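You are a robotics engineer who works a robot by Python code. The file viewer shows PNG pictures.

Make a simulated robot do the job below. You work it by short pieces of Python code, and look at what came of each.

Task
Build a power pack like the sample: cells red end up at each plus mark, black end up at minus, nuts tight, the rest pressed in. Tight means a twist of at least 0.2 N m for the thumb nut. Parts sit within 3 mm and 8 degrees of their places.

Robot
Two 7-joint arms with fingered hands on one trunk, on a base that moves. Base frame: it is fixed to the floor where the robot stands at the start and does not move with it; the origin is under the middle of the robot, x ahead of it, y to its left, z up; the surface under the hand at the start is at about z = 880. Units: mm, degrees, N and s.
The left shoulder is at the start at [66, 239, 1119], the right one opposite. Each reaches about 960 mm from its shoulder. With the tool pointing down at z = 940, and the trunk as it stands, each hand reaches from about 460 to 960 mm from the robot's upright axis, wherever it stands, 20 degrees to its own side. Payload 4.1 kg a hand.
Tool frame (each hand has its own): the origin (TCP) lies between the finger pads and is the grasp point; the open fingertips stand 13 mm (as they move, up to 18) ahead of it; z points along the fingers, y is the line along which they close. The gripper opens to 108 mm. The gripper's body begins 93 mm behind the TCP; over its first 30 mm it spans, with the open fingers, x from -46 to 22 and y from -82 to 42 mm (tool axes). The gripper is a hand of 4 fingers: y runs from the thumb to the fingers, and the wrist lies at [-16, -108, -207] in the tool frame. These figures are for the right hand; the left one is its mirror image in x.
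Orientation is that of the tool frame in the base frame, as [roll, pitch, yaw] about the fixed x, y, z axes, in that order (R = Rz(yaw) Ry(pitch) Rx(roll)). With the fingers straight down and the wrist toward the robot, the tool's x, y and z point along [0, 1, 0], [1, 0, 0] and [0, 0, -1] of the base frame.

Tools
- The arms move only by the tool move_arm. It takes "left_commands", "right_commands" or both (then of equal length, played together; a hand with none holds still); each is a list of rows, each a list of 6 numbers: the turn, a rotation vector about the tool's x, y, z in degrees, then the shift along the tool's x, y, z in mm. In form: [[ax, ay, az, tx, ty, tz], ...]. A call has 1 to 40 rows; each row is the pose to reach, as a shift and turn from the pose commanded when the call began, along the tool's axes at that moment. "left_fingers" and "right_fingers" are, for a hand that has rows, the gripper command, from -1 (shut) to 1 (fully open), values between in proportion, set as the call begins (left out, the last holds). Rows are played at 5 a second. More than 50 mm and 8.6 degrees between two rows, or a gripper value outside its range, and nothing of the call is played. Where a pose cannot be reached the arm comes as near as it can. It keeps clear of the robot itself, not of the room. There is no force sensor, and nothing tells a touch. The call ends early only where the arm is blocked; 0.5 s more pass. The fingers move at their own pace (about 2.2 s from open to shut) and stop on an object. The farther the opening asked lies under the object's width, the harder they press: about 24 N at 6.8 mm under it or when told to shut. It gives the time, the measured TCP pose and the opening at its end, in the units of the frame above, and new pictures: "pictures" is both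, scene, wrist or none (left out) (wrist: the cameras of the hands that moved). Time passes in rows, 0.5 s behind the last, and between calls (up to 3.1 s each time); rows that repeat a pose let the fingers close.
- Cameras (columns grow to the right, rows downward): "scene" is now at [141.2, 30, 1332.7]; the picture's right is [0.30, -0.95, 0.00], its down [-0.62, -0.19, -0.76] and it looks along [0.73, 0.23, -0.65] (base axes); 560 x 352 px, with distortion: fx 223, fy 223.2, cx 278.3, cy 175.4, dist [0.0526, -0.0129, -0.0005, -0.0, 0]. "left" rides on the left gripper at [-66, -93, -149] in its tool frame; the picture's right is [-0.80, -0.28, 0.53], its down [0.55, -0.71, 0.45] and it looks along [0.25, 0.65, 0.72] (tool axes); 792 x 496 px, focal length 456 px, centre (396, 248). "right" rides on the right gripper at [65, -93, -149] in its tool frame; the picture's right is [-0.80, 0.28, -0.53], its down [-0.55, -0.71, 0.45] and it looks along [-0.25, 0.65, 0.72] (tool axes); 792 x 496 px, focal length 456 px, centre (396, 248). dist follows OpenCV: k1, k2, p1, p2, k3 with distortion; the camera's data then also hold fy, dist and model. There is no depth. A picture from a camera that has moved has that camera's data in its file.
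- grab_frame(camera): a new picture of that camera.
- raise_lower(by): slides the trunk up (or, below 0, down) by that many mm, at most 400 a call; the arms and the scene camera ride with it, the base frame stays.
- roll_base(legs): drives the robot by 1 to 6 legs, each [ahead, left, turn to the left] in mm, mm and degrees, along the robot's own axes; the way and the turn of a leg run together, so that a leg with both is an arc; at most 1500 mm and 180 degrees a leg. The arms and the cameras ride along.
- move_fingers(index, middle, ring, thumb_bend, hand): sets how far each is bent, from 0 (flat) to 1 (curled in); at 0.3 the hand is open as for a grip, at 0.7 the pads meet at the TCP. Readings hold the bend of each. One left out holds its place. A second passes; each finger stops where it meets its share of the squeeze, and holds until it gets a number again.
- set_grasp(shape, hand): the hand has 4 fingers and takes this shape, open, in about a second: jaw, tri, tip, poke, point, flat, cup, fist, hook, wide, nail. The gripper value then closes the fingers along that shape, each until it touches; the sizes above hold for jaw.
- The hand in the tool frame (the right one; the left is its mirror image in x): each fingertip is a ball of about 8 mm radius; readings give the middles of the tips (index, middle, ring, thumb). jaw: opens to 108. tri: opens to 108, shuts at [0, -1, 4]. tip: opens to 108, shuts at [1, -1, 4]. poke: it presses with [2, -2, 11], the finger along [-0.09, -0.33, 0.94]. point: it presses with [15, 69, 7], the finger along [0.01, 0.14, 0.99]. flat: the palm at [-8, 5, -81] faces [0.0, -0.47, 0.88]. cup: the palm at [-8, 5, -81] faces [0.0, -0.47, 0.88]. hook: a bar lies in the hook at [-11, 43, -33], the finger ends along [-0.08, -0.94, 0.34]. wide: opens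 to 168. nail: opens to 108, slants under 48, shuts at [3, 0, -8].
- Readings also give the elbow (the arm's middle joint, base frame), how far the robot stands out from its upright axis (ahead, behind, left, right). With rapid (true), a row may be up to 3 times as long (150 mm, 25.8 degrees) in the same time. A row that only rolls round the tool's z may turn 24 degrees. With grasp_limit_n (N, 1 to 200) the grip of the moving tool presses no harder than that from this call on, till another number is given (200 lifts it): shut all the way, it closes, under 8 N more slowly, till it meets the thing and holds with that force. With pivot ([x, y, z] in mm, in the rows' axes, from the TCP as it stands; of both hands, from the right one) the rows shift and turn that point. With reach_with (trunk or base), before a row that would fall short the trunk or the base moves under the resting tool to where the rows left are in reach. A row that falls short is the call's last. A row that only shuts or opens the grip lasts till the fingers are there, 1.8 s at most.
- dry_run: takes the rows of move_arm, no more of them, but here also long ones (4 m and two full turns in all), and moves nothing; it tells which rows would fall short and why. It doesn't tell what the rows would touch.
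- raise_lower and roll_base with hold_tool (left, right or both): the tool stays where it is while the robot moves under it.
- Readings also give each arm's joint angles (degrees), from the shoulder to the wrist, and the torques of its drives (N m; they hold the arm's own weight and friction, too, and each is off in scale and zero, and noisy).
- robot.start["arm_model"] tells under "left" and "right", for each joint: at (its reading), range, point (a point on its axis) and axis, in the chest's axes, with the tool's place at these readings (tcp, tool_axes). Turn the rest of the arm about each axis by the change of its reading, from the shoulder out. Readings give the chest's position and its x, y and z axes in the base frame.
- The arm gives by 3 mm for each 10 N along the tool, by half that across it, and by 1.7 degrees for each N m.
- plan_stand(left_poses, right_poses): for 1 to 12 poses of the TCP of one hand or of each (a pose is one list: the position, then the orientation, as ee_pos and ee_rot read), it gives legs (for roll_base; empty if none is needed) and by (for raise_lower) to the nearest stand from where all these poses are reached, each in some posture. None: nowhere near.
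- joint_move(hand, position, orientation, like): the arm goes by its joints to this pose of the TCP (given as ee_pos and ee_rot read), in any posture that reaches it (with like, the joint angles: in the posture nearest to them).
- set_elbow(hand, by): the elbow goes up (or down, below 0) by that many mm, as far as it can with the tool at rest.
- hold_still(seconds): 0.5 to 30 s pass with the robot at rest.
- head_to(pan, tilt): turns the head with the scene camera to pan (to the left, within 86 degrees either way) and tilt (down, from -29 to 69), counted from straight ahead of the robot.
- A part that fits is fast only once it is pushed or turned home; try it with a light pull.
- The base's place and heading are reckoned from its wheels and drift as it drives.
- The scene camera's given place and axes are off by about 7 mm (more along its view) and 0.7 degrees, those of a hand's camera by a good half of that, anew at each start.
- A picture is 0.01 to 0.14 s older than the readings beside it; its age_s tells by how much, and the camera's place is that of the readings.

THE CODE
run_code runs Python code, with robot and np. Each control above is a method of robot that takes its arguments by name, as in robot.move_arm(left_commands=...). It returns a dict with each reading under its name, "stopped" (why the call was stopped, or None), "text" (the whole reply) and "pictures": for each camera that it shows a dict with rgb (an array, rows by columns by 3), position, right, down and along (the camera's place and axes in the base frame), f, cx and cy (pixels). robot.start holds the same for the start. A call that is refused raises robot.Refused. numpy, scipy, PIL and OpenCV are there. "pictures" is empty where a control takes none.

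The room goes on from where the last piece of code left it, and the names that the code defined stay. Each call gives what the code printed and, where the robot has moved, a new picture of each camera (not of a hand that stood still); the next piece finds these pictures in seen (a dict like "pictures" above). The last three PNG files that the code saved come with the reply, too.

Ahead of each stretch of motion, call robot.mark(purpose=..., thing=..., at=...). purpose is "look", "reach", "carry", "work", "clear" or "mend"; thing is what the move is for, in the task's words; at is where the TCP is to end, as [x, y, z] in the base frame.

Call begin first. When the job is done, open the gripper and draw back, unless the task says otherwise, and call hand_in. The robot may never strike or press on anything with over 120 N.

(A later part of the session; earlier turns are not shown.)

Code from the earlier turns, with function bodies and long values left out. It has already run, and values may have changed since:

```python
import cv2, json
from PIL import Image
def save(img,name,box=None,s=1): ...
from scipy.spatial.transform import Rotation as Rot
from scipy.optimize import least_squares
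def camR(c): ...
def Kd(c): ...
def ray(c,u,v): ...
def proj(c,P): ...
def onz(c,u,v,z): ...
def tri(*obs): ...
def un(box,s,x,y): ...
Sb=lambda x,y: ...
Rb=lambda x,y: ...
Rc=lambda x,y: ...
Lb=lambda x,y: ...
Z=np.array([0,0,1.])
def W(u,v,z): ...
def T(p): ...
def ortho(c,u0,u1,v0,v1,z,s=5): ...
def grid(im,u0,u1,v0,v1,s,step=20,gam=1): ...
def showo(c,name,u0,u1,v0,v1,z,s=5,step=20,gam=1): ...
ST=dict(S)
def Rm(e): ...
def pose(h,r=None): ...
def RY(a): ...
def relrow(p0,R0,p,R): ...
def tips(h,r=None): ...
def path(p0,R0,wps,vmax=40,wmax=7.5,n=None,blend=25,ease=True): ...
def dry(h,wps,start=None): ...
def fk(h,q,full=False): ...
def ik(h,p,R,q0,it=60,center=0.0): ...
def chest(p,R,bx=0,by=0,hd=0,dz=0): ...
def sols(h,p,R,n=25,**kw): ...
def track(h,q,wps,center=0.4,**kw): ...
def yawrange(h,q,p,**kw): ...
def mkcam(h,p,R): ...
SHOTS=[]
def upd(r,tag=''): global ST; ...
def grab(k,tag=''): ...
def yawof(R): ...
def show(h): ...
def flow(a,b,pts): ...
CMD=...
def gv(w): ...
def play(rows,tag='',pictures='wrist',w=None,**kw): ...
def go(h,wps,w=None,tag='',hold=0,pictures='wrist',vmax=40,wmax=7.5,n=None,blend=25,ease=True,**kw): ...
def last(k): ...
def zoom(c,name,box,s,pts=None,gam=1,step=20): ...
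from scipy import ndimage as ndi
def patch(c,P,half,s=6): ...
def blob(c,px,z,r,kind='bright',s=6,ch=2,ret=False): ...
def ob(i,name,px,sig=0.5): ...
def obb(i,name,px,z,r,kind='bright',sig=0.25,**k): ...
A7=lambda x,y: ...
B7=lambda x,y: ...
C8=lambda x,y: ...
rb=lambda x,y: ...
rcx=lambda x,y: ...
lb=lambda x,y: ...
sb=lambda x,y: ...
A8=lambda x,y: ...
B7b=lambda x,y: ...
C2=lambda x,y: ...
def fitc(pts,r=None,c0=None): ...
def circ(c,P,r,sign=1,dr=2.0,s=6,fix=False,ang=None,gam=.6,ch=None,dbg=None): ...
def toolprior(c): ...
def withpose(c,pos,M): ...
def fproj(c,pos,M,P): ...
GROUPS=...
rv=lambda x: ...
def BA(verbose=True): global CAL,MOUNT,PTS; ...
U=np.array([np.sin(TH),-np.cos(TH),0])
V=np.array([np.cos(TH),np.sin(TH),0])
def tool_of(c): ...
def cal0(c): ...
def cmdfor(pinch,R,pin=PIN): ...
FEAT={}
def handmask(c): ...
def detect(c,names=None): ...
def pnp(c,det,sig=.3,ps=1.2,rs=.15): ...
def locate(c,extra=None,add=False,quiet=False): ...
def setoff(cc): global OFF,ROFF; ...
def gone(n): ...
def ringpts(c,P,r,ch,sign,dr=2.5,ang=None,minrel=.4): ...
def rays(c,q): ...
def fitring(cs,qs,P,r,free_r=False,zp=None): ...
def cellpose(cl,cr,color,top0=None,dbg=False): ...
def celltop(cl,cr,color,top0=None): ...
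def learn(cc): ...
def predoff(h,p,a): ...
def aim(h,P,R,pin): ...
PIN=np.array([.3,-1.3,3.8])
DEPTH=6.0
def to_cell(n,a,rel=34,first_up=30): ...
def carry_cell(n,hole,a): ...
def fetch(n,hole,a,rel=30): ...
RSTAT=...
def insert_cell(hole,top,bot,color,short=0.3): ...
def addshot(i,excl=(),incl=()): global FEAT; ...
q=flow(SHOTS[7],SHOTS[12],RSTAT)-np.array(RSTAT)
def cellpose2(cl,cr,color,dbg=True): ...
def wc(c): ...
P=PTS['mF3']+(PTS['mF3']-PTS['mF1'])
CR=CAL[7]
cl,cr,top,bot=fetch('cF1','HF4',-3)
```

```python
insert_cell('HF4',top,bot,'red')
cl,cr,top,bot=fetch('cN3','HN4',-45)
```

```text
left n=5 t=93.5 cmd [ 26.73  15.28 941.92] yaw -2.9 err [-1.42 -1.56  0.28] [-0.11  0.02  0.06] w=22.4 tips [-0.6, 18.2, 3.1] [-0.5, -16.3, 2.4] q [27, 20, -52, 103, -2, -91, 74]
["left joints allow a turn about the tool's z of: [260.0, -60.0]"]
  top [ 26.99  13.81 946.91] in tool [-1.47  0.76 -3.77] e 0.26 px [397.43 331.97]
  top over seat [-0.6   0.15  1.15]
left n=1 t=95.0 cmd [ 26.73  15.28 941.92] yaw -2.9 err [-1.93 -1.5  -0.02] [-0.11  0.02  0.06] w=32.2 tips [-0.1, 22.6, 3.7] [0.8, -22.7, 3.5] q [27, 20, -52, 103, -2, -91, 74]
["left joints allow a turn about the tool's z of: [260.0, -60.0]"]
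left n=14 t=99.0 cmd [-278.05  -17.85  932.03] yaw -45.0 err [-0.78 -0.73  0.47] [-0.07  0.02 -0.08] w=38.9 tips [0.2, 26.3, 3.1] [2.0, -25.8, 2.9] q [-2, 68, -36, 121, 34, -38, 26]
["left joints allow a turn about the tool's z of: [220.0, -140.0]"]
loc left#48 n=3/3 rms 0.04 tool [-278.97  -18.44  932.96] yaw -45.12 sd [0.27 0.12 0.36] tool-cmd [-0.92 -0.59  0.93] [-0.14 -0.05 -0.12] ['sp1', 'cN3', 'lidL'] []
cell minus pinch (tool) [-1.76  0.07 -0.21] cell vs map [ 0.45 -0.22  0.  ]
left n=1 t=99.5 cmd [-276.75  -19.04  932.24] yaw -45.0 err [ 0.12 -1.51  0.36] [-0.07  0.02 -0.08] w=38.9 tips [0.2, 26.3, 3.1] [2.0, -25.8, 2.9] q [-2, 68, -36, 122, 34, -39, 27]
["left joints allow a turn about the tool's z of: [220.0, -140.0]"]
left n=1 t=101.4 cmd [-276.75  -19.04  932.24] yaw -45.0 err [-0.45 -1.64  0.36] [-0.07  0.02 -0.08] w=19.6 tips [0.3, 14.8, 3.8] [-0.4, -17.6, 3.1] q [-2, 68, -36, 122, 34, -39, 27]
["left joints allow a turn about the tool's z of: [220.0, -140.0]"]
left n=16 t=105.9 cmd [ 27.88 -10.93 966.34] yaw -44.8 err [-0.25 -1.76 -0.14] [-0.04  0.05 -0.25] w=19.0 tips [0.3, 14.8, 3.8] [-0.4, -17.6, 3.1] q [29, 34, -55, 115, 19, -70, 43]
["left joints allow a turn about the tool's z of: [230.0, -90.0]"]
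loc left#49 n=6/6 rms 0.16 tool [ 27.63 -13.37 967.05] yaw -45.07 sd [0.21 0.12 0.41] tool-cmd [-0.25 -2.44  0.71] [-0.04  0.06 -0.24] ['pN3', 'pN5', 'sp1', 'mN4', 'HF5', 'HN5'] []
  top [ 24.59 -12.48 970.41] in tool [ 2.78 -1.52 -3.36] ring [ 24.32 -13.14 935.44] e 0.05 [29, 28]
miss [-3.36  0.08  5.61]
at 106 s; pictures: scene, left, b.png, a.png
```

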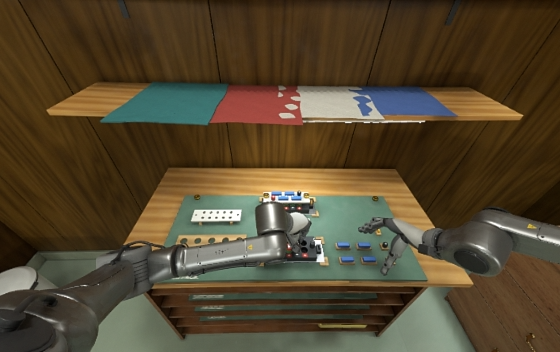

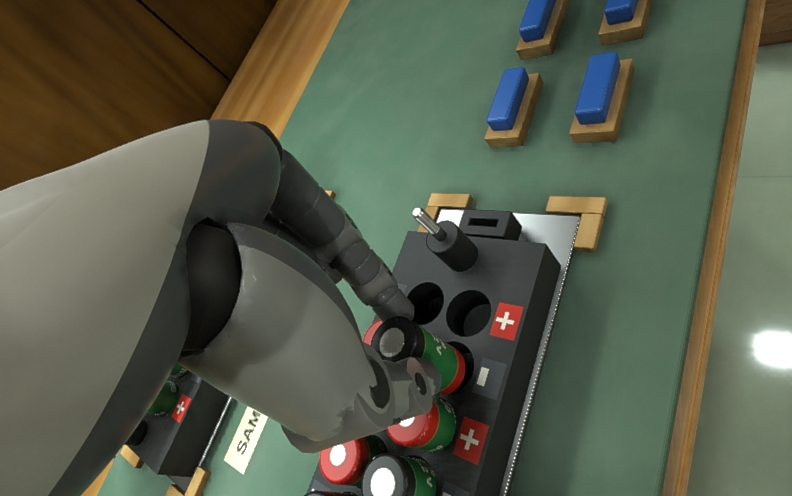

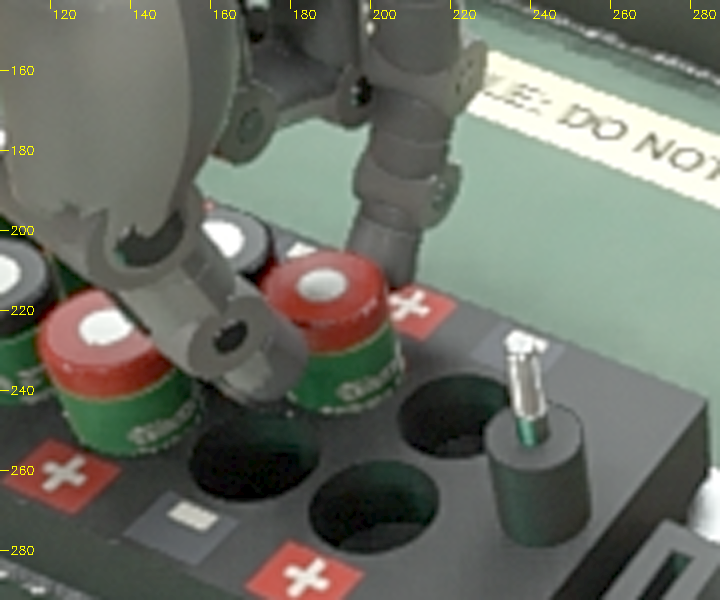

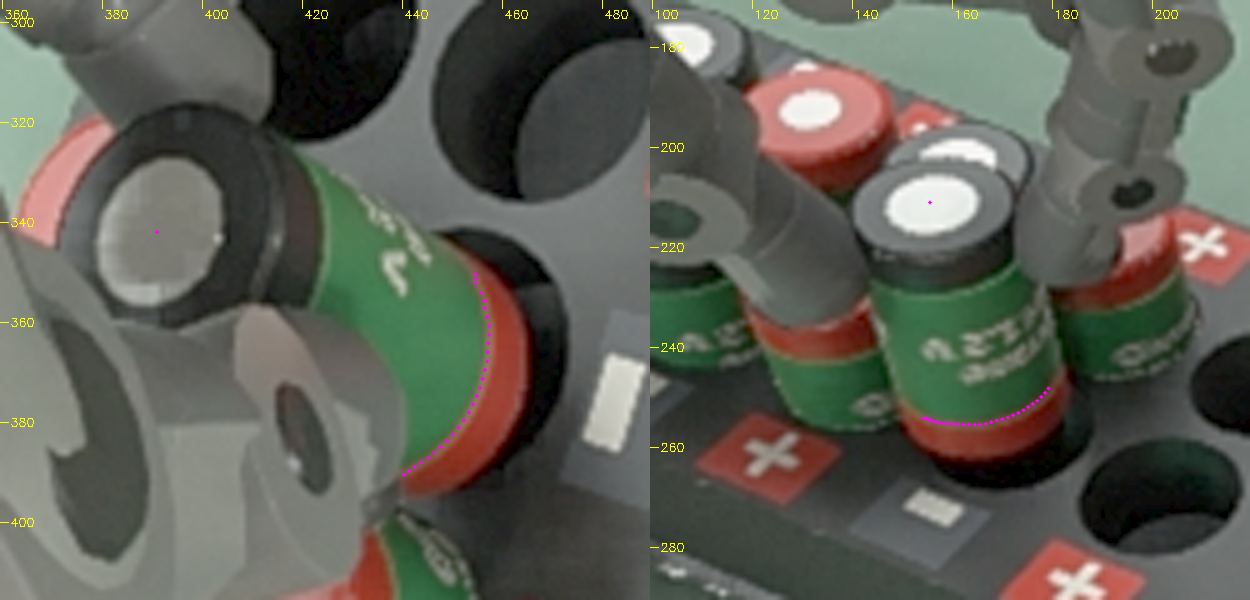

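```python
insert_cell('HN4',top,bot,'black',short=4.5)
def fetch(n,hole,a,rel=30):
    cc,e=to_cell(n,a,rel=rel)
    assert abs(e[0])<4 and abs(e[1])<4 and abs(e[2])<3,e
    if abs(e[0])>1.8 or abs(e[1])>2 or abs(e[2])>2:
        p0,R0=CMD['left'];play({'left':[(p0+.7*R0@e,R0)]},'trim','none')
    return carry_cell(n,hole,a)
cl,cr,top,bot=fetch('cN1','HN5',-3)
```

```text
left n=5 t=107.4 cmd [ 30.97 -11.85 945.23] yaw -44.8 err [ 0.13 -0.2   0.07] [-0.04  0.05 -0.25] w=19.0 tips [0.3, 14.8, 3.8] [-0.4, -17.6, 3.1] q [28, 33, -55, 112, 17, -68, 43]
["left joints allow a turn about the tool's z of: [230.0, -90.0]"]
  top [ 27.5  -11.83 949.03] in tool [ 3.17 -1.05 -2.5 ] e 0.02 px [390.95 342.07]
  top over seat [-0.12  1.52  3.28]
left n=1 t=108.9 cmd [ 30.97 -11.85 945.23] yaw -44.8 err [ 0.03 -0.16  0.17] [-0.04  0.05 -0.25] w=31.2 tips [0.6, 23.7, 4.2] [0.5, -23.3, 2.6] q [28, 33, -55, 112, 17, -68, 43]
["left joints allow a turn about the tool's z of: [230.0, -90.0]"]
left n=17 t=113.2 cmd [-378.37  -18.29  931.96] yaw -3.0 err [-2.11  0.92  0.14] [ 0.02  0.05 -0.24] w=37.2 tips [0.0, 26.0, 4.8] [1.9, -25.8, 3.2] q [-16, 61, -21, 121, 12, -54, 63]
["left joints allow a turn about the tool's z of: [50.0, -230.0]"]
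loc left#53 n=9/9 rms 0.07 tool [-380.25  -18.2   932.7 ] yaw -3.23 sd [0.21 0.16 0.34] tool-cmd [-1.88  0.09  0.74] [ 0.1   0.09 -0.19] ['cN1', 'cN2', 'lF1', 'lF2', 'lF3', 'lN2', 'lN3', 'lN4', 'lidL'] []
cell minus pinch (tool) [-1.42 -0.83 -0.39] cell vs map [0.02 0.02 0.  ]
left n=1 t=114.7 cmd [-378.37  -18.29  931.96] yaw -3.0 err [-1.54  1.05  0.14] [ 0.02  0.05 -0.24] w=18.0 tips [-0.2, 15.2, 4.2] [1.0, -18.0, 3.0] q [-16, 61, -21, 121, 12, -54, 63]
["left joints allow a turn about the tool's z of: [50.0, -230.0]"]
left n=20 t=120.0 cmd [ 55.4   -9.68 966.36] yaw -3.0 err [ 0.69 -3.15  0.74] [-0.05 -0.04 -0.3 ] w=18.1 tips [-0.2, 15.2, 4.2] [1.0, -18.0, 3.0] q [31, 20, -58, 106, 0, -97, 80]
["left joints allow a turn about the tool's z of: [270.0, -40.0]"]
loc left#54 n=4/4 rms 0.14 tool [ 55.58 -10.96 967.35] yaw -3.28 sd [0.13 0.23 0.41] tool-cmd [ 0.18 -1.28  0.99] [-0.06  0.04 -0.3 ] ['pN3', 'pN5', 'sp5', 'HN5'] []
  top [ 56.02 -12.53 970.72] in tool [-0.53 -1.53 -3.38] ring [ 56.33 -13.8  935.76] e 0.07 [22, 25]
miss [ 1.76 -0.71  5.91]
at 120 s; pictures: scene, left, b.png, a.png
```

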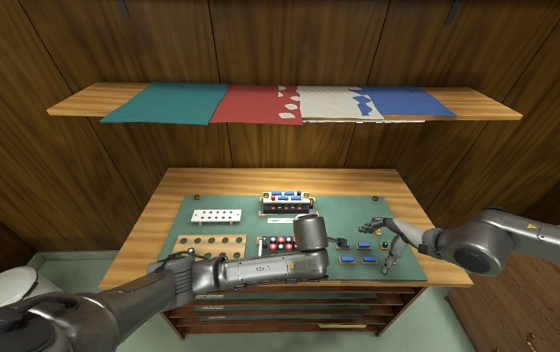

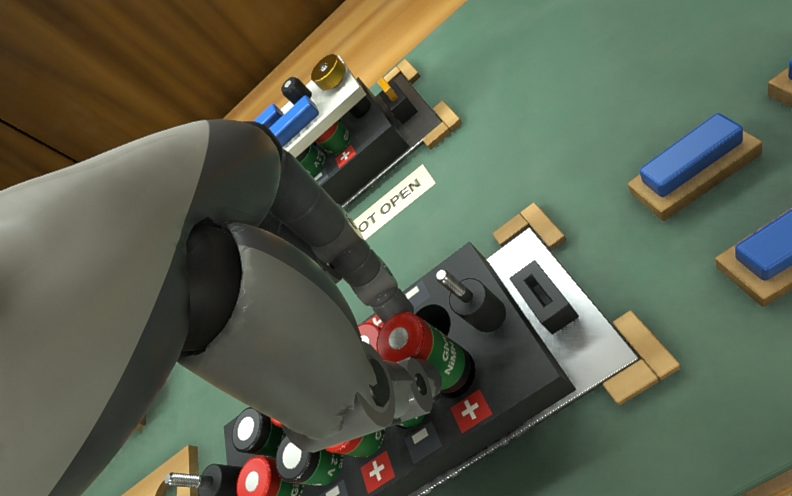

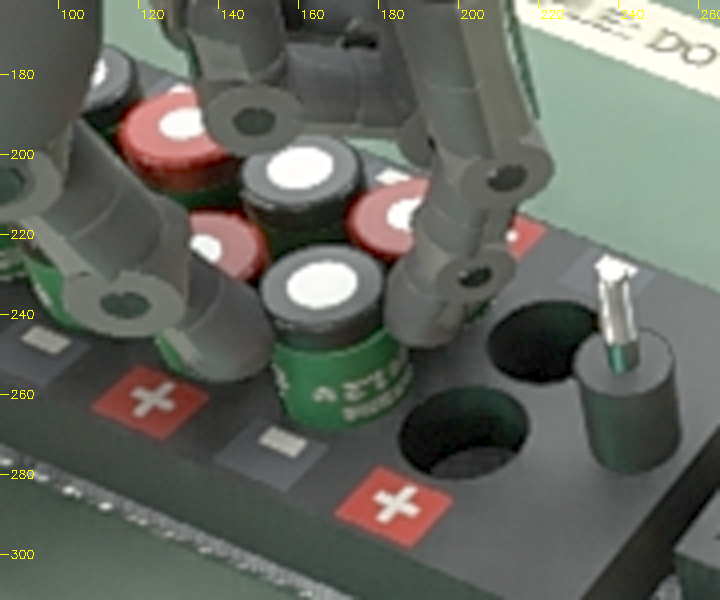

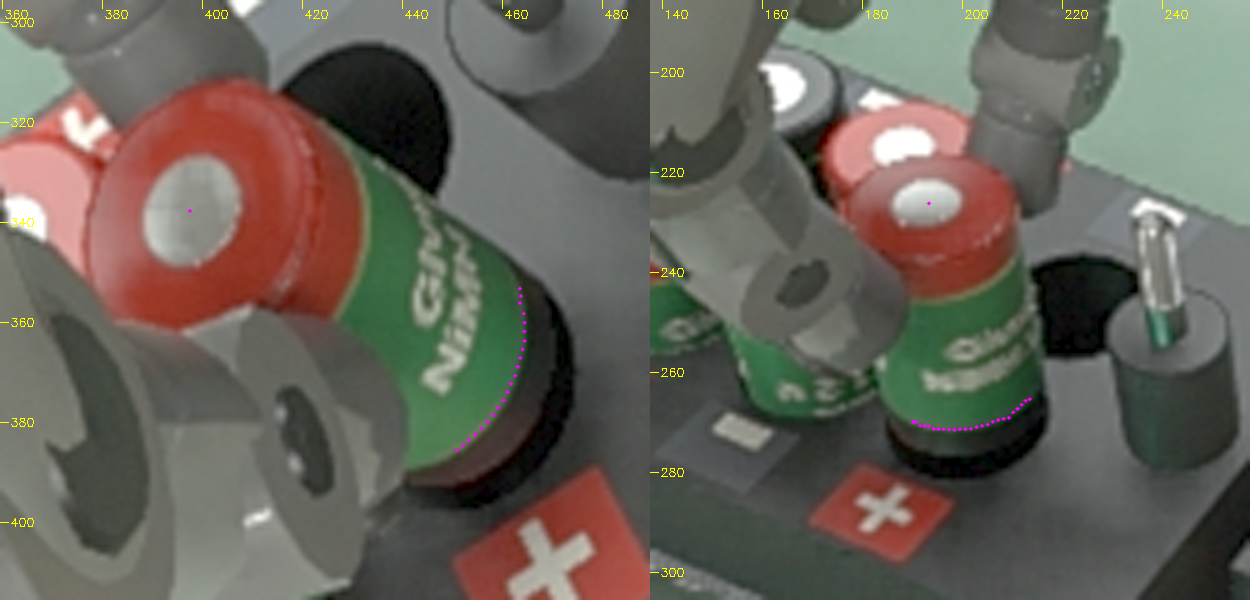

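```python
def corners(cc,names,win=4):
    g=cv2.cvtColor(cc['rgb'],cv2.COLOR_RGB2GRAY).astype(np.float32);out={}
    for n in names:
        q=proj(cc,PTS[n]).astype(np.float32).reshape(1,1,2)
        if not(8<q[0,0,0]<784 and 8<q[0,0,1]<488): continue
        q2=cv2.cornerSubPix(g,q.copy(),(win,win),(-1,-1),(3,40,.01))[0,0];print(n,q[0,0],q2-q[0,0])
        if np.linalg.norm(q2-q[0,0])<2.5: out[n]=q2.astype(float)
    return out
ex=corners(cl,['labFR','labNR','hFR','hNR']);FEAT.pop('HN5')
cl=locate(last('left'),extra=ex);top,bot=cellpose2(cl,cr,'red',dbg=False);print('miss',T(bot)-T(PTS['HN5']))
```

```text
labFR [422.32 163.41] [-0.24  0.09]
labNR [435.56 182.39] [-0.27  0.15]
hFR [468.88 241.5 ] [-0.17 -0.68]
hNR [559.66 374.39] [0. 0.]
loc left#54 n=7/7 rms 0.20 tool [ 55.55 -10.94 967.29] yaw -3.32 sd [0.1  0.15 0.3 ] tool-cmd [ 0.15 -1.26  0.93] [-0.06  0.04 -0.34] ['pN3', 'pN5', 'sp5', 'labFR', 'labNR', 'hFR', 'hNR'] []
  top [ 56.   -12.53 970.7 ] in tool [-0.54 -1.55 -3.42] ring [ 56.33 -13.8  935.76] e 0.08 [22, 25]
miss [ 1.75 -0.72  5.91]
at 120 s; pictures: none, as the robot has not moved
```

```python
insert_cell('HN5',top,bot,'red')
cl,cr,top,bot=fetch('cN2','HF5',-45)
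ex=corners(cl,['labFR','labNR','labNL','labFL','hFR'])
print(ST['left_bend'])
```

```text
left n=5 t=121.5 cmd [ 53.96 -10.4  940.74] yaw -3.0 err [ 0.49 -2.96  0.86] [-0.04  0.06 -0.3 ] w=19.0 tips [-0.2, 15.2, 4.2] [1.0, -18.0, 3.0] q [30, 20, -59, 103, -2, -94, 81]
["left joints allow a turn about the tool's z of: [270.0, -50.0]"]
  top [ 54.48 -14.28 947.17] in tool [-0.83 -1.52 -4.99] e 0.60 px [396.88 337.24]
  top over seat [-0.15 -0.93  1.39]
left n=1 t=123.0 cmd [ 53.96 -10.4  940.74] yaw -3.0 err [ 0.59 -3.3   0.46] [-0.15 -0.04 -0.3 ] w=30.6 tips [-0.2, 22.1, 3.7] [1.0, -22.5, 2.9] q [30, 20, -59, 103, -1, -94, 81]
["left joints allow a turn about the tool's z of: [270.0, -50.0]"]
left n=17 t=127.6 cmd [-327.57  -18.64  932.  ] yaw -44.9 err [ 0.33 -1.28  0.6 ] [-0.16  0.05 -0.34] w=36.9 tips [0.6, 26.1, 4.3] [2.8, -26.2, 3.4] q [-1, 79, -43, 119, 33, -25, 32]
["left joints allow a turn about the tool's z of: [20.0, -110.0]"]
loc left#58 n=2/2 rms 0.01 tool [-327.91  -19.78  932.8 ] yaw -45.22 sd [0.54 0.13 0.67] tool-cmd [-0.34 -1.13  0.8 ] [-0.09 -0.07 -0.28] ['cN2', 'lidR'] []
cell minus pinch (tool) [ 0.36 -0.   -0.39] cell vs map [ 0. -0.  0.]
left n=1 t=129.3 cmd [-327.57  -18.64  932.  ] yaw -44.9 err [ 0.71 -1.08  0.4 ] [-0.16  0.05 -0.34] w=18.0 tips [-1.3, 16.2, 3.5] [1.0, -18.7, 3.0] q [-1, 79, -43, 119, 33, -25, 32]
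["left joints allow a turn about the tool's z of: [20.0, -110.0]"]
left n=18 t=134.4 cmd [ 55.75  16.66 966.62] yaw -44.8 err [ 0.1  -1.54 -0.02] [-0.19  0.2  -0.  ] w=17.6 tips [-1.3, 16.2, 3.5] [1.0, -18.7, 3.0] q [37, 34, -60, 108, 22, -67, 48]
["left joints allow a turn about the tool's z of: [220.0, -90.0]"]
loc left#59 n=3/3 rms 0.03 tool [ 56.1   15.18 968.28] yaw -44.73 sd [0.18 0.13 0.55] tool-cmd [ 0.35 -1.48  1.66] [-0.1   0.25  0.05] ['pN5', 'sp1', 'mN4'] []
  top [ 53.41  14.74 971.82] in tool [ 1.6  -2.22 -3.53] ring [ 53.68  14.46 936.94] e 0.13 [23, 29]
miss [-0.86  0.74  7.1 ]
labFR [333.93 274.54] [0. 0.]
labNR [357.66 279.34] [0. 0.]
hFR [432.93 281.71] [-0.36 -0.43]
[0.65, 1.0, 1.0, 0.63]
at 134 s; pictures: scene, left, b.png, a.png
```

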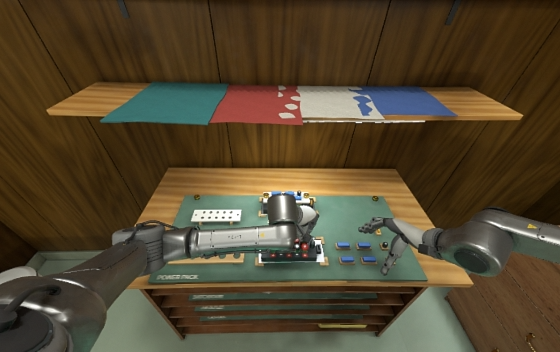

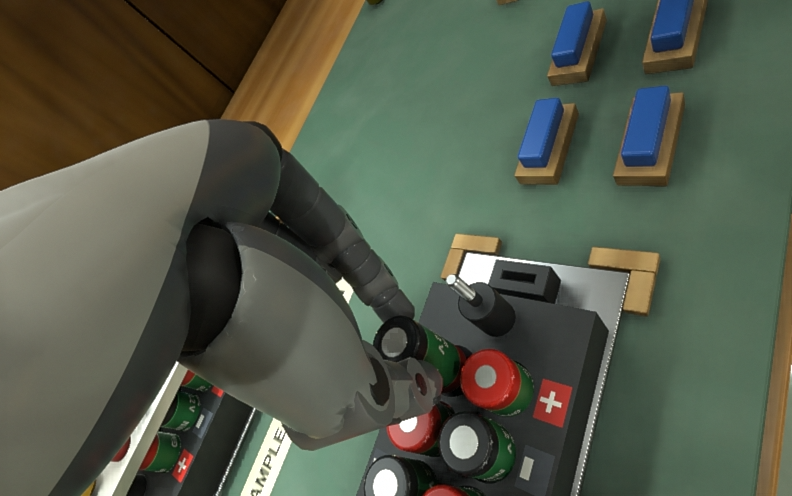

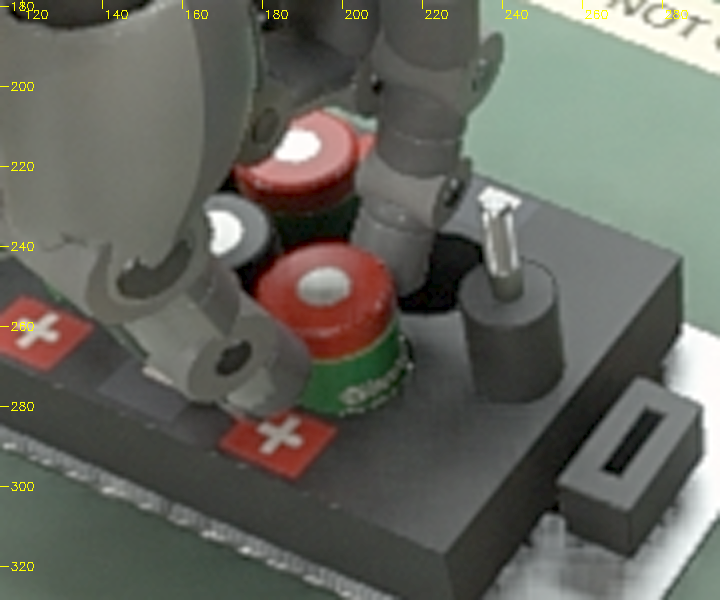

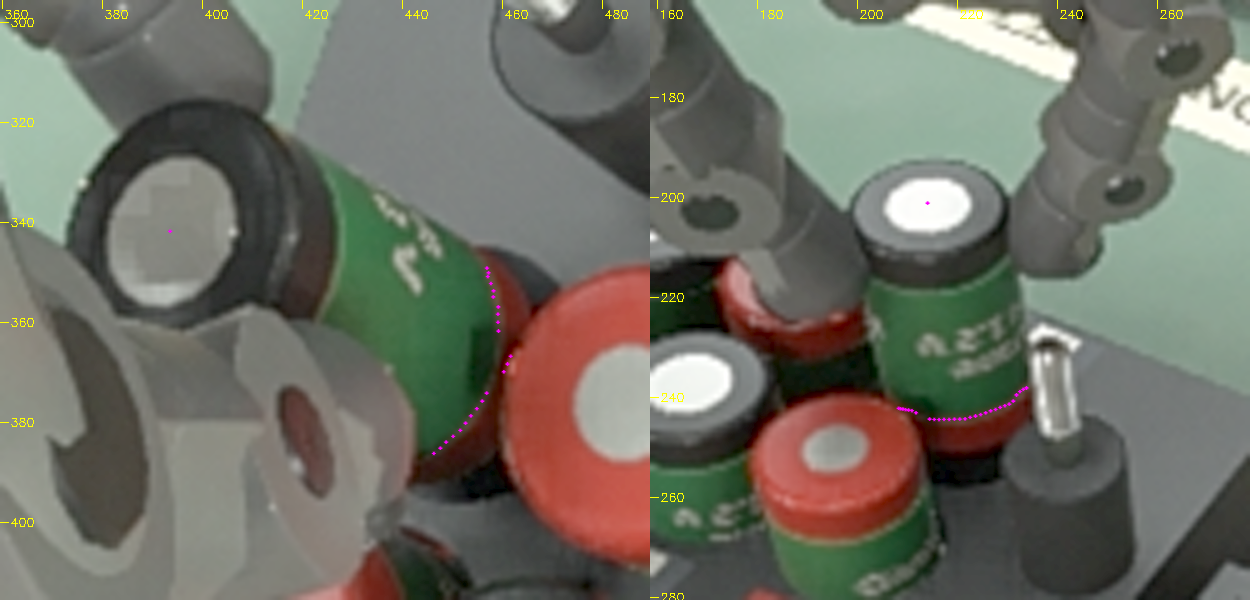

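```python
insert_cell('HF5',top,bot,'black',short=9.5)
robot.mark(purpose='clear',thing='last cell',at=list(CMD['left'][0]))
r=upd(robot.move_fingers(index=0.57,hand='left'));print(ST['left_bend'],ST['left_fingertips'])
cr=wc(grab('right'));zoom(cr,'a.png',(130,150,300,310),6,proj(cr,PTS['HF5']+[0,0,23.2]),gam=.6)
```

```text
left n=5 t=135.9 cmd [ 56.87  15.46 949.02] yaw -44.8 err [ 0.26 -2.23 -0.32] [-0.19  0.2  -0.  ] w=17.6 tips [-1.0, 15.4, 4.4] [1.0, -18.1, 2.8] q [35, 33, -61, 106, 20, -65, 48]
["left joints allow a turn about the tool's z of: [220.0, -100.0]"]
  top [ 54.25  13.47 953.31] in tool [ 1.76 -1.44 -3.29] e 0.09 px [392.79 340.44]
  top over seat [-0.34 -0.19  7.52]
[0.57, 1.0, 1.0, 0.62] [[-0.3, 24.9, 3.5], [8.6, -2.3, -62.0], [27.3, -3.5, -71.0], [1.0, -18.1, 2.8]]
at 137 s; pictures: scene, left, b.png, a.png
```

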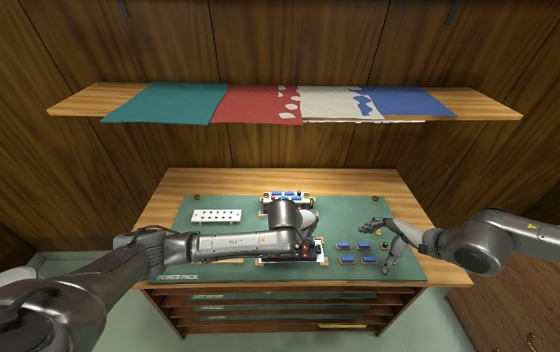

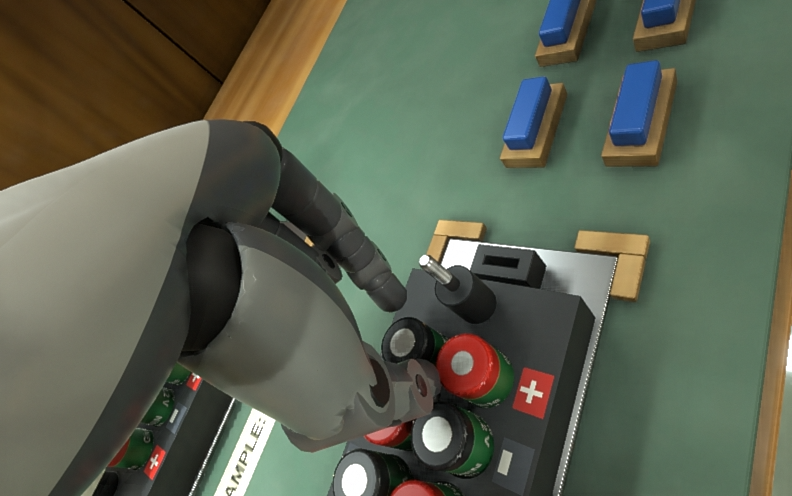

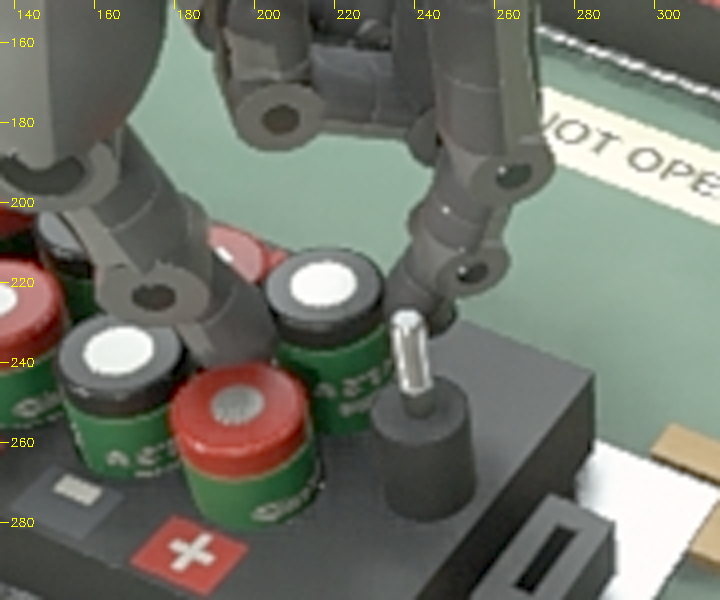

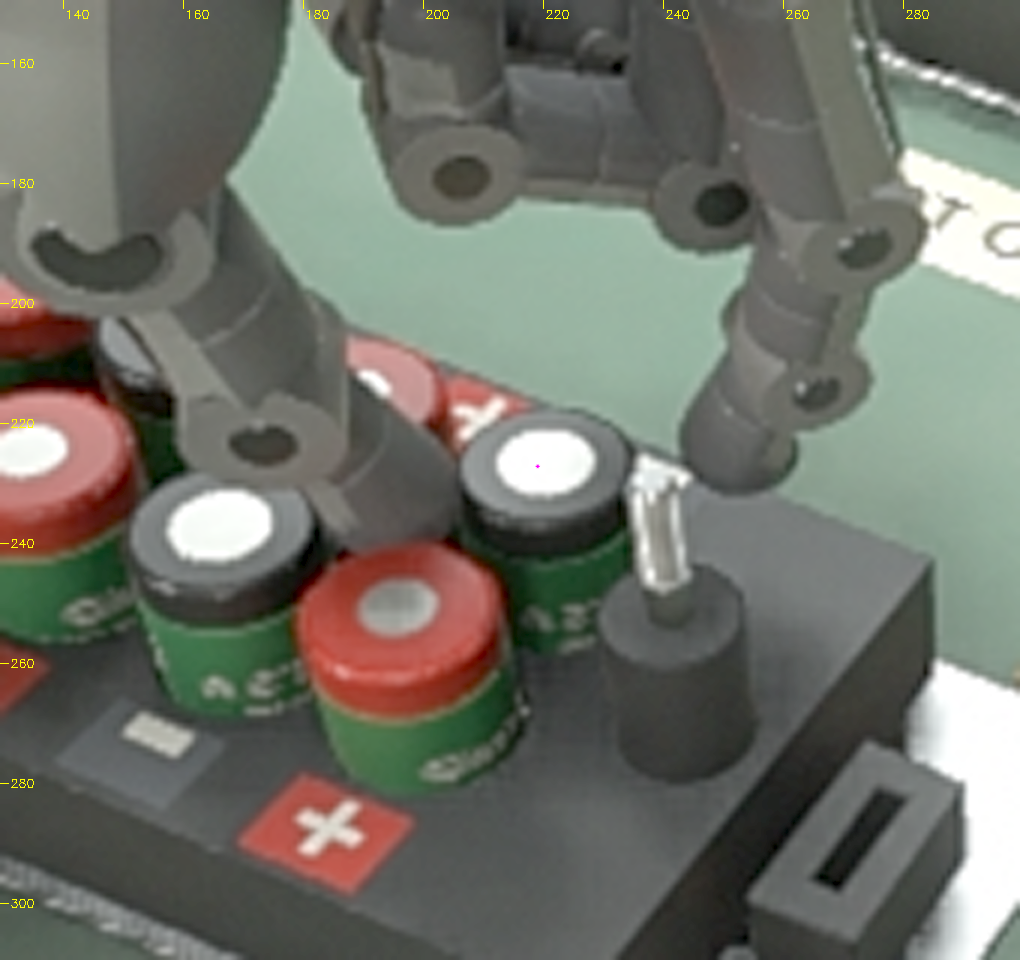

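```python
LC=(PTS['lidL']+PTS['lidR'])/2;dl=PTS['lidR']-PTS['lidL'];aL=np.degrees(np.arctan2(dl@V,dl@U));print(T(LC),aL,np.linalg.norm(dl),T(PTS['studL']),T(PTS['studR']))
p0,R0=CMD['left'];tg=aim('left',LC+[0,0,42],RY(aL),np.array([0,-1,4.]))
robot.mark(purpose='reach',thing='lid',at=list(tg[0]))
go('left',[(np.r_[p0[:2],1010],R0),(np.r_[tg[0][:2],1000],tg[1]),tg],vmax=38,blend=28,tag='over lid',pictures='none')
upd(robot.set_grasp(shape='tri',hand='left'));show('left')
c=grab('left','over lid');c['cmd']=dict(CMD);cc=locate(c);learn(cc)
cr=wc(grab('right','cells in'))
tops=[PTS[f'H{r}{i}']+[0,0,23.2] for r in 'FN' for i in range(1,6)]
zoom(cr,'a.png',(20,130,300,320),5,proj(cr,tops),gam=.7)
```

```text
[-279.53  149.96  912.27] 0.13118567026986708 166.09628624379852 [-82.06   0.07 969.76] [ 83.24   0.26 969.78]
left n=14 t=140.7 cmd [-279.28  152.2   957.68] yaw 0.2 err [ 1.36 -1.08  0.12] [-0.14  0.24  0.03] w=31.1 tips [-8.9, 27.1, 4.4] [0.8, -18.7, 3.2] q [20, 56, -39, 102, 22, -63, 66]
["left joints allow a turn about the tool's z of: [210.0, -80.0]"]
left t 141.6 uvz [-278.01  151.15  957.6 ] yaw 0.22 zaxis [-0.1 -0.1] w 99.2 tips [[-8.8, 59.6, 3.5], [9.5, 52.0, 4.2], [26.6, -7.6, -59.9], [7.0, -59.9, 1.9]] q [19.7, 55.8, -38.9, 101.9, 22.0, -63.3, 65.6] chest [5.3, 0.6, 1398.8]
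loc left#64 n=8/8 rms 0.20 tool [-277.83  150.23  958.06] yaw 0.23 sd [0.17 0.15 0.32] tool-cmd [ 1.45 -1.97  0.37] [-0.1   0.3   0.04] ['lF2', 'lF3', 'lF4', 'lF5', 'lN3', 'lN4', 'lN5', 'lidR'] []
  right cam shifted [0.16 0.41]
at 142 s; pictures: scene, left, a.png
```

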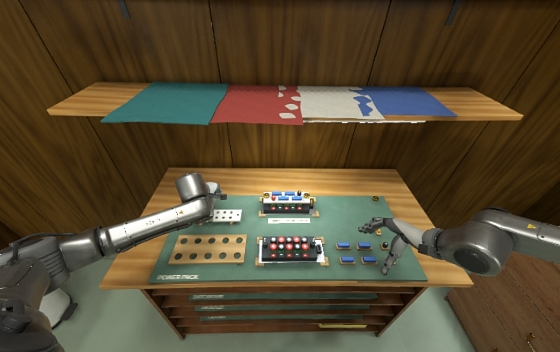

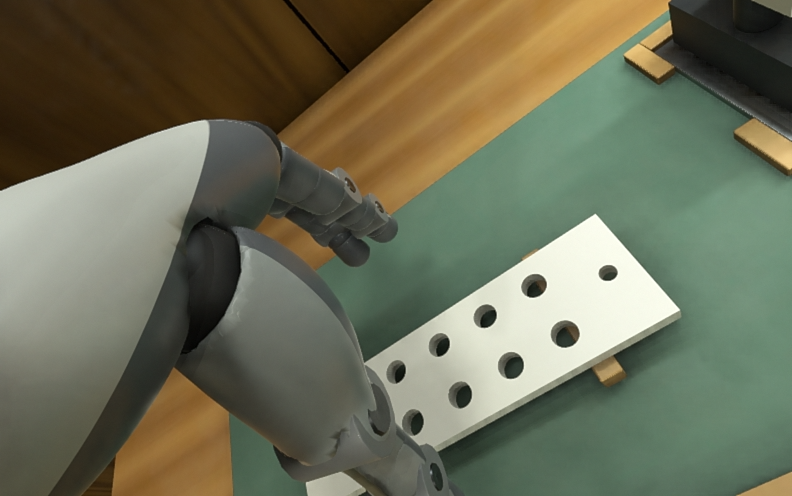

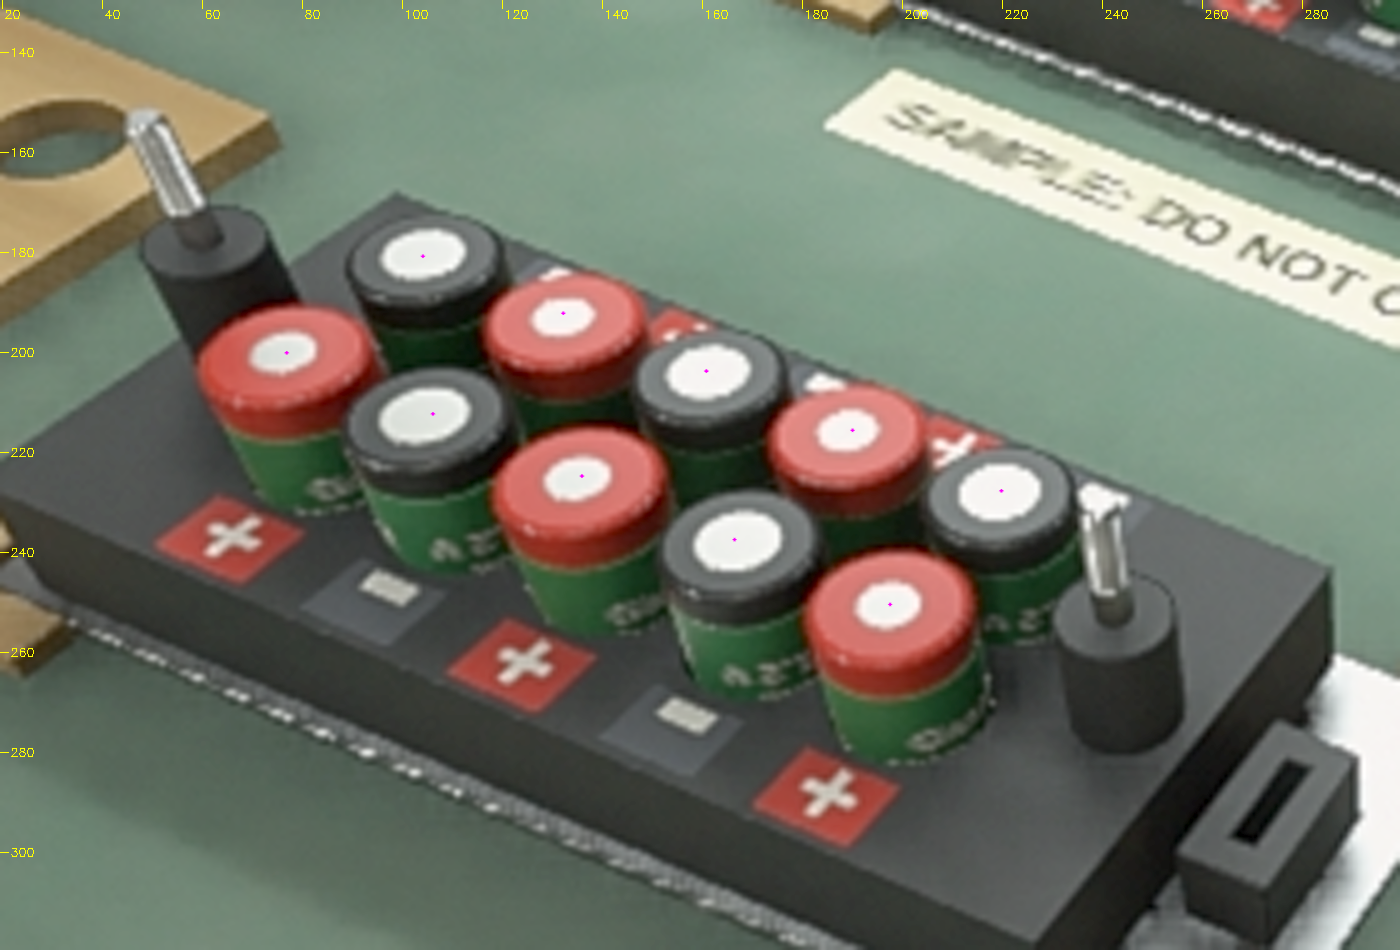

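```python
def height_at(c,P,px):
    o,r=ray(c,*px);t=np.linalg.lstsq(r[:2,None],(P-o)[:2],rcond=None)[0][0];return (o+t*r)[2],np.linalg.norm((o+t*r-P)[:2])
print('lid bottom',height_at(CAL[8],PTS['lidNR'],C8(553,225)),height_at(CAL[7],PTS['lidNR'],B7b(653,796)),height_at(CAL[7],PTS['lidFR'],B7b(923,636)))
print('lid holes',circ(cc,PTS['lidR'],3.6,gam=1)[1:],circ(cc,PTS['lN5'],5.5,gam=1)[1:],T(PTS['lidFR']),T(PTS['lidNR']))
HC=np.mean([PTS[f'H{r}{i}'] for r in 'FN' for i in range(1,6)],0);print(T(HC))
ims=[]
for i,u in ((15,83),(24,83),(34,83),(44,83),(17,-83),(44,-83)):
    c=CAL[i];q=proj(c,HC+U*u+[0,0,35])[0].astype(int)
    A=np.radians(np.arange(0,360,20));ring=lambda r,z:[HC+U*(u+r*np.cos(a))+V*r*np.sin(a)+[0,0,z] for a in A]
    box=(max(q[0]-45,0),min(max(q[1]-45,0),406));box=(*box,box[0]+90,box[1]+90)
    ims.append(zoom(c,None,box,5,proj(c,ring(9,24)+ring(3,47)),gam=.55))
Image.fromarray(np.vstack([np.hstack(ims[:3]),np.hstack(ims[3:])])).save('a.png')
```

```text
lid bottom (np.float64(904.6576408224021), np.float64(0.9991878885196812)) (np.float64(904.3482472428597), np.float64(0.46199128522810345)) (np.float64(905.0369624958341), np.float64(0.06269434754133044))
lid holes (np.float64(3.6925677284922593), np.float64(1.0)) (np.float64(5.921842713224483), np.float64(1.0)) [-184.43  178.11  912.28] [-183.91  121.86  912.24]
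[  0.61   0.11 922.58]
Traceback (most recent call last):
  File "code40", line 9, in <module>
    c=CAL[i];q=proj(c,HC+U*u+[0,0,35])[0].astype(int)
      ~~~^^^
KeyError: 15
at 142 s; pictures: none, as the robot has not moved
```

```python
ims=[]
for i,u in ((11,83),(24,83),(34,83),(19,83),(17,-83),(34,-83)):
    c=CAL[i];q=proj(c,HC+U*u+[0,0,35])[0].astype(int)
    A=np.radians(np.arange(0,360,20));ring=lambda r,z:[HC+U*(u+r*np.cos(a))+V*r*np.sin(a)+[0,0,z] for a in A]
    box=(max(q[0]-45,0),min(max(q[1]-45,0),406));box=(*box,box[0]+90,box[1]+90)
    ims.append(zoom(c,None,box,5,proj(c,ring(9,23.2)+ring(3,47)),gam=.55))
Image.fromarray(np.vstack([np.hstack(ims[:3]),np.hstack(ims[3:])])).save('a.png')
```

```text
at 142 s; pictures: a.png
```

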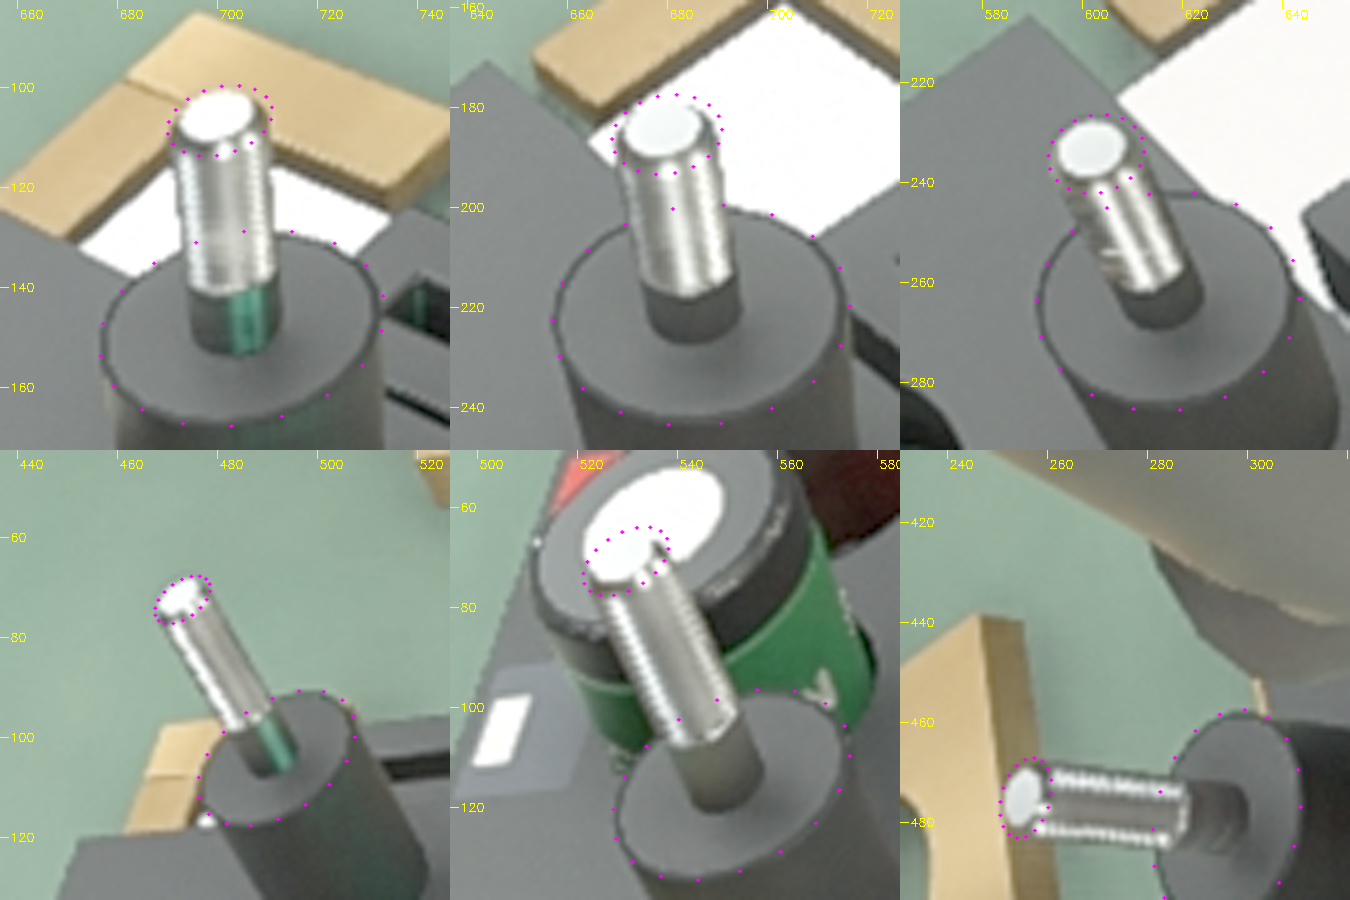

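```python
STUD={'L':HC-U*83+[0,0,47.4],'R':HC+U*83+[0,0,47.4]}
setoff(cc);PINT=np.array([0.3,-1,4.2])
tg=cmdfor(LC-[0,0,3.9],RY(aL),PINT)
robot.mark(purpose='reach',thing='lid',at=list(tg[0]))
go('left',[tg],w=72,vmax=18,tag='at lid');print(ST['left_fingertips'])
cc=locate(last('left'),add=True);learn(cc);pt,Rt=tool_of(cc)
print('lid mid in tool',Rt.T@(LC-[0,0,3.9]-pt),T(pt+np.array(ST['left_fingertips'])@Rt.T)-T(LC))
```

```text
left n=5 t=143.3 cmd [-280.68  152.93  912.19] yaw 0.1 err [ 0.29 -1.    0.01] [-0.3   0.5   0.03] w=75.1 tips [-9.8, 46.0, 4.8] [5.3, -44.7, 2.8] q [18, 52, -40, 96, 19, -58, 65]
["left joints allow a turn about the tool's z of: [50.0, -150.0]"]
[[-9.8, 46.0, 4.8], [9.4, 44.6, 4.0], [27.7, -8.7, -58.0], [5.3, -44.7, 2.8]]
loc left#66 n=6/6 rms 0.18 tool [-280.47  151.66  913.43] yaw 0.13 sd [0.15 0.09 0.28] tool-cmd [ 0.21 -1.27  1.24] [-0.31  0.44  0.04] ['lF4', 'lF5', 'lN3', 'lN4', 'lN5', 'lidR'] []
lid mid in tool [-0.95 -1.68  5.07] [[  8.74  47.7   -3.83]
 [-10.46  46.26  -2.98]
 [-28.48  -6.85  59.26]
 [ -6.15 -43.02  -1.46]]
at 143 s; pictures: scene, left
```

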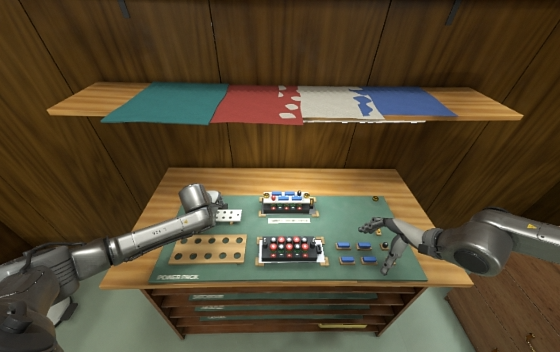

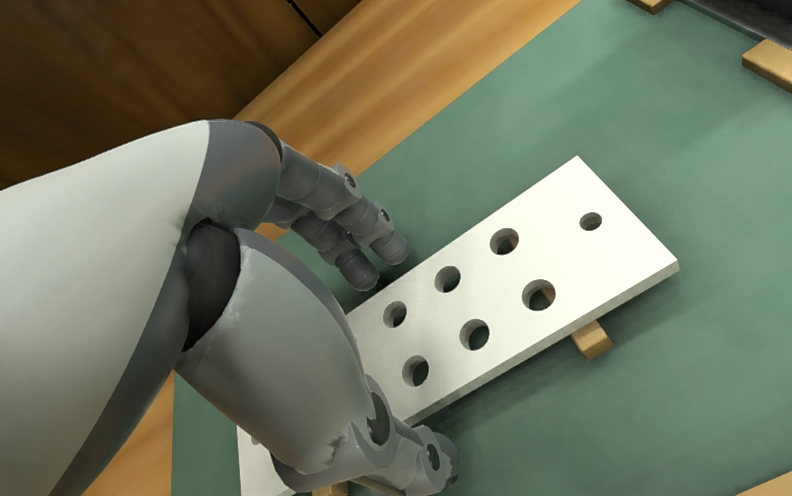

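```python
p0,R0=CMD['left'];p1=p0+[0,0,-1.7]-0.8*V
robot.mark(purpose='carry',thing='lid',at=list(HC+[0,0,30]))
play({'left':[(p1,R0)]*6},'lid closed',w={'left':0},grasp_limit_n=14);print(ST['left_fingertips'])
LIDF={n:FEAT.pop(n) for n in list(FEAT) if n[0]=='l'}
LIDM={f'l{r}{i}':np.array([27.*(i-3),13.5 if r=='F' else -13.5,0]) for r in 'FN' for i in range(1,6)};LIDM['lidL']=np.array([-83.,0,0]);LIDM['lidR']=np.array([83.,0,0])
B=lambda:np.c_[U,V,Z]
def lid_detect(c,Pc,Rl,mask=True):
    out={};hm=ndi.binary_dilation(handmask(c),iterations=6) if mask else np.zeros((496,792),bool)
    for n,m in LIDM.items():
        P=Pc+Rl@m;q=proj(c,P)[0];r=3.7 if n[1]=='i' else 5.9
        if not(12<q[0]<780 and 12<q[1]<484) or hm[int(q[1]),int(q[0])]: continue
        try:
            P2,rr,ql=circ(c,P,r,gam=1,dr=2.6)
            if ql>.6 and abs(rr-r)<.45: out[n]=proj(c,P2)[0]
        except Exception: pass
    return out
def lid_fit(cs,dets,Pc,Rl,ps=3,rs=3,extra=()):
    def f(x):
        R=rv(x[3:])@Rl;o=[x[:3]/ps,x[3:]/rs]
        for c,d in zip(cs,dets):
            if d: o.append(((proj(c,[Pc+x[:3]+R@LIDM[n] for n in d])-np.array(list(d.values())))/.2).ravel())
        for c,m,q in extra: o.append((proj(c,Pc+x[:3]+R@np.array(m))[0]-q)/.5)
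        return np.concatenate(o)
    o=least_squares(f,np.zeros(6),loss='soft_l1',f_scale=2);sd=np.sqrt(np.diag(np.linalg.inv(o.jac.T@o.jac)))
    P,R=Pc+o.x[:3],rv(o.x[3:])@Rl
    print('lid',T(P),'rot uvz',Rot.from_matrix(B().T@R).as_rotvec(degrees=True),'sd',sd,'rms px %.2f'%(.2*np.sqrt(np.mean(o.fun[6:]**2))),[list(d) for d in dets])
    return P,R
c=last('left');pt2=pt+[0,0,-1.7]-0.8*V;cc=withpose(c,pt2+Rt@MOUNT['left'][0],Rt@MOUNT['left'][1])
Rl=rv([0,0,aL])@B();d=lid_detect(cc,LC,Rl);Pl,Rl=lid_fit([cc],[d],LC,Rl)
LIN=(Rt.T@(Pl-pt2),Rt.T@Rl);print(LIN[0])
```

```text
left n=6 t=145.0 cmd [-280.68  152.13  910.49] yaw 0.1 err [ 0.36 -1.59  0.61] [-0.1   0.4   0.13] w=50.0 tips [-9.8, 33.1, 4.0] [2.7, -34.4, 3.2] q [18, 52, -40, 96, 18, -58, 65]
["left joints allow a turn about the tool's z of: [50.0, -150.0]"]
[[-9.8, 33.1, 4.0], [8.8, 32.2, 4.1], [27.5, -7.5, -65.0], [2.7, -34.4, 3.2]]
lid [-279.27  149.94  912.79] rot uvz [-0.1   0.04 -0.36] sd [0.12 0.07 0.21 0.26 0.28 0.14] rms px 0.02 [['lF4', 'lF5', 'lN3', 'lN4', 'lN5', 'lidR']]
[-1.2  -0.93 -1.07]
at 145 s; pictures: scene, left
```

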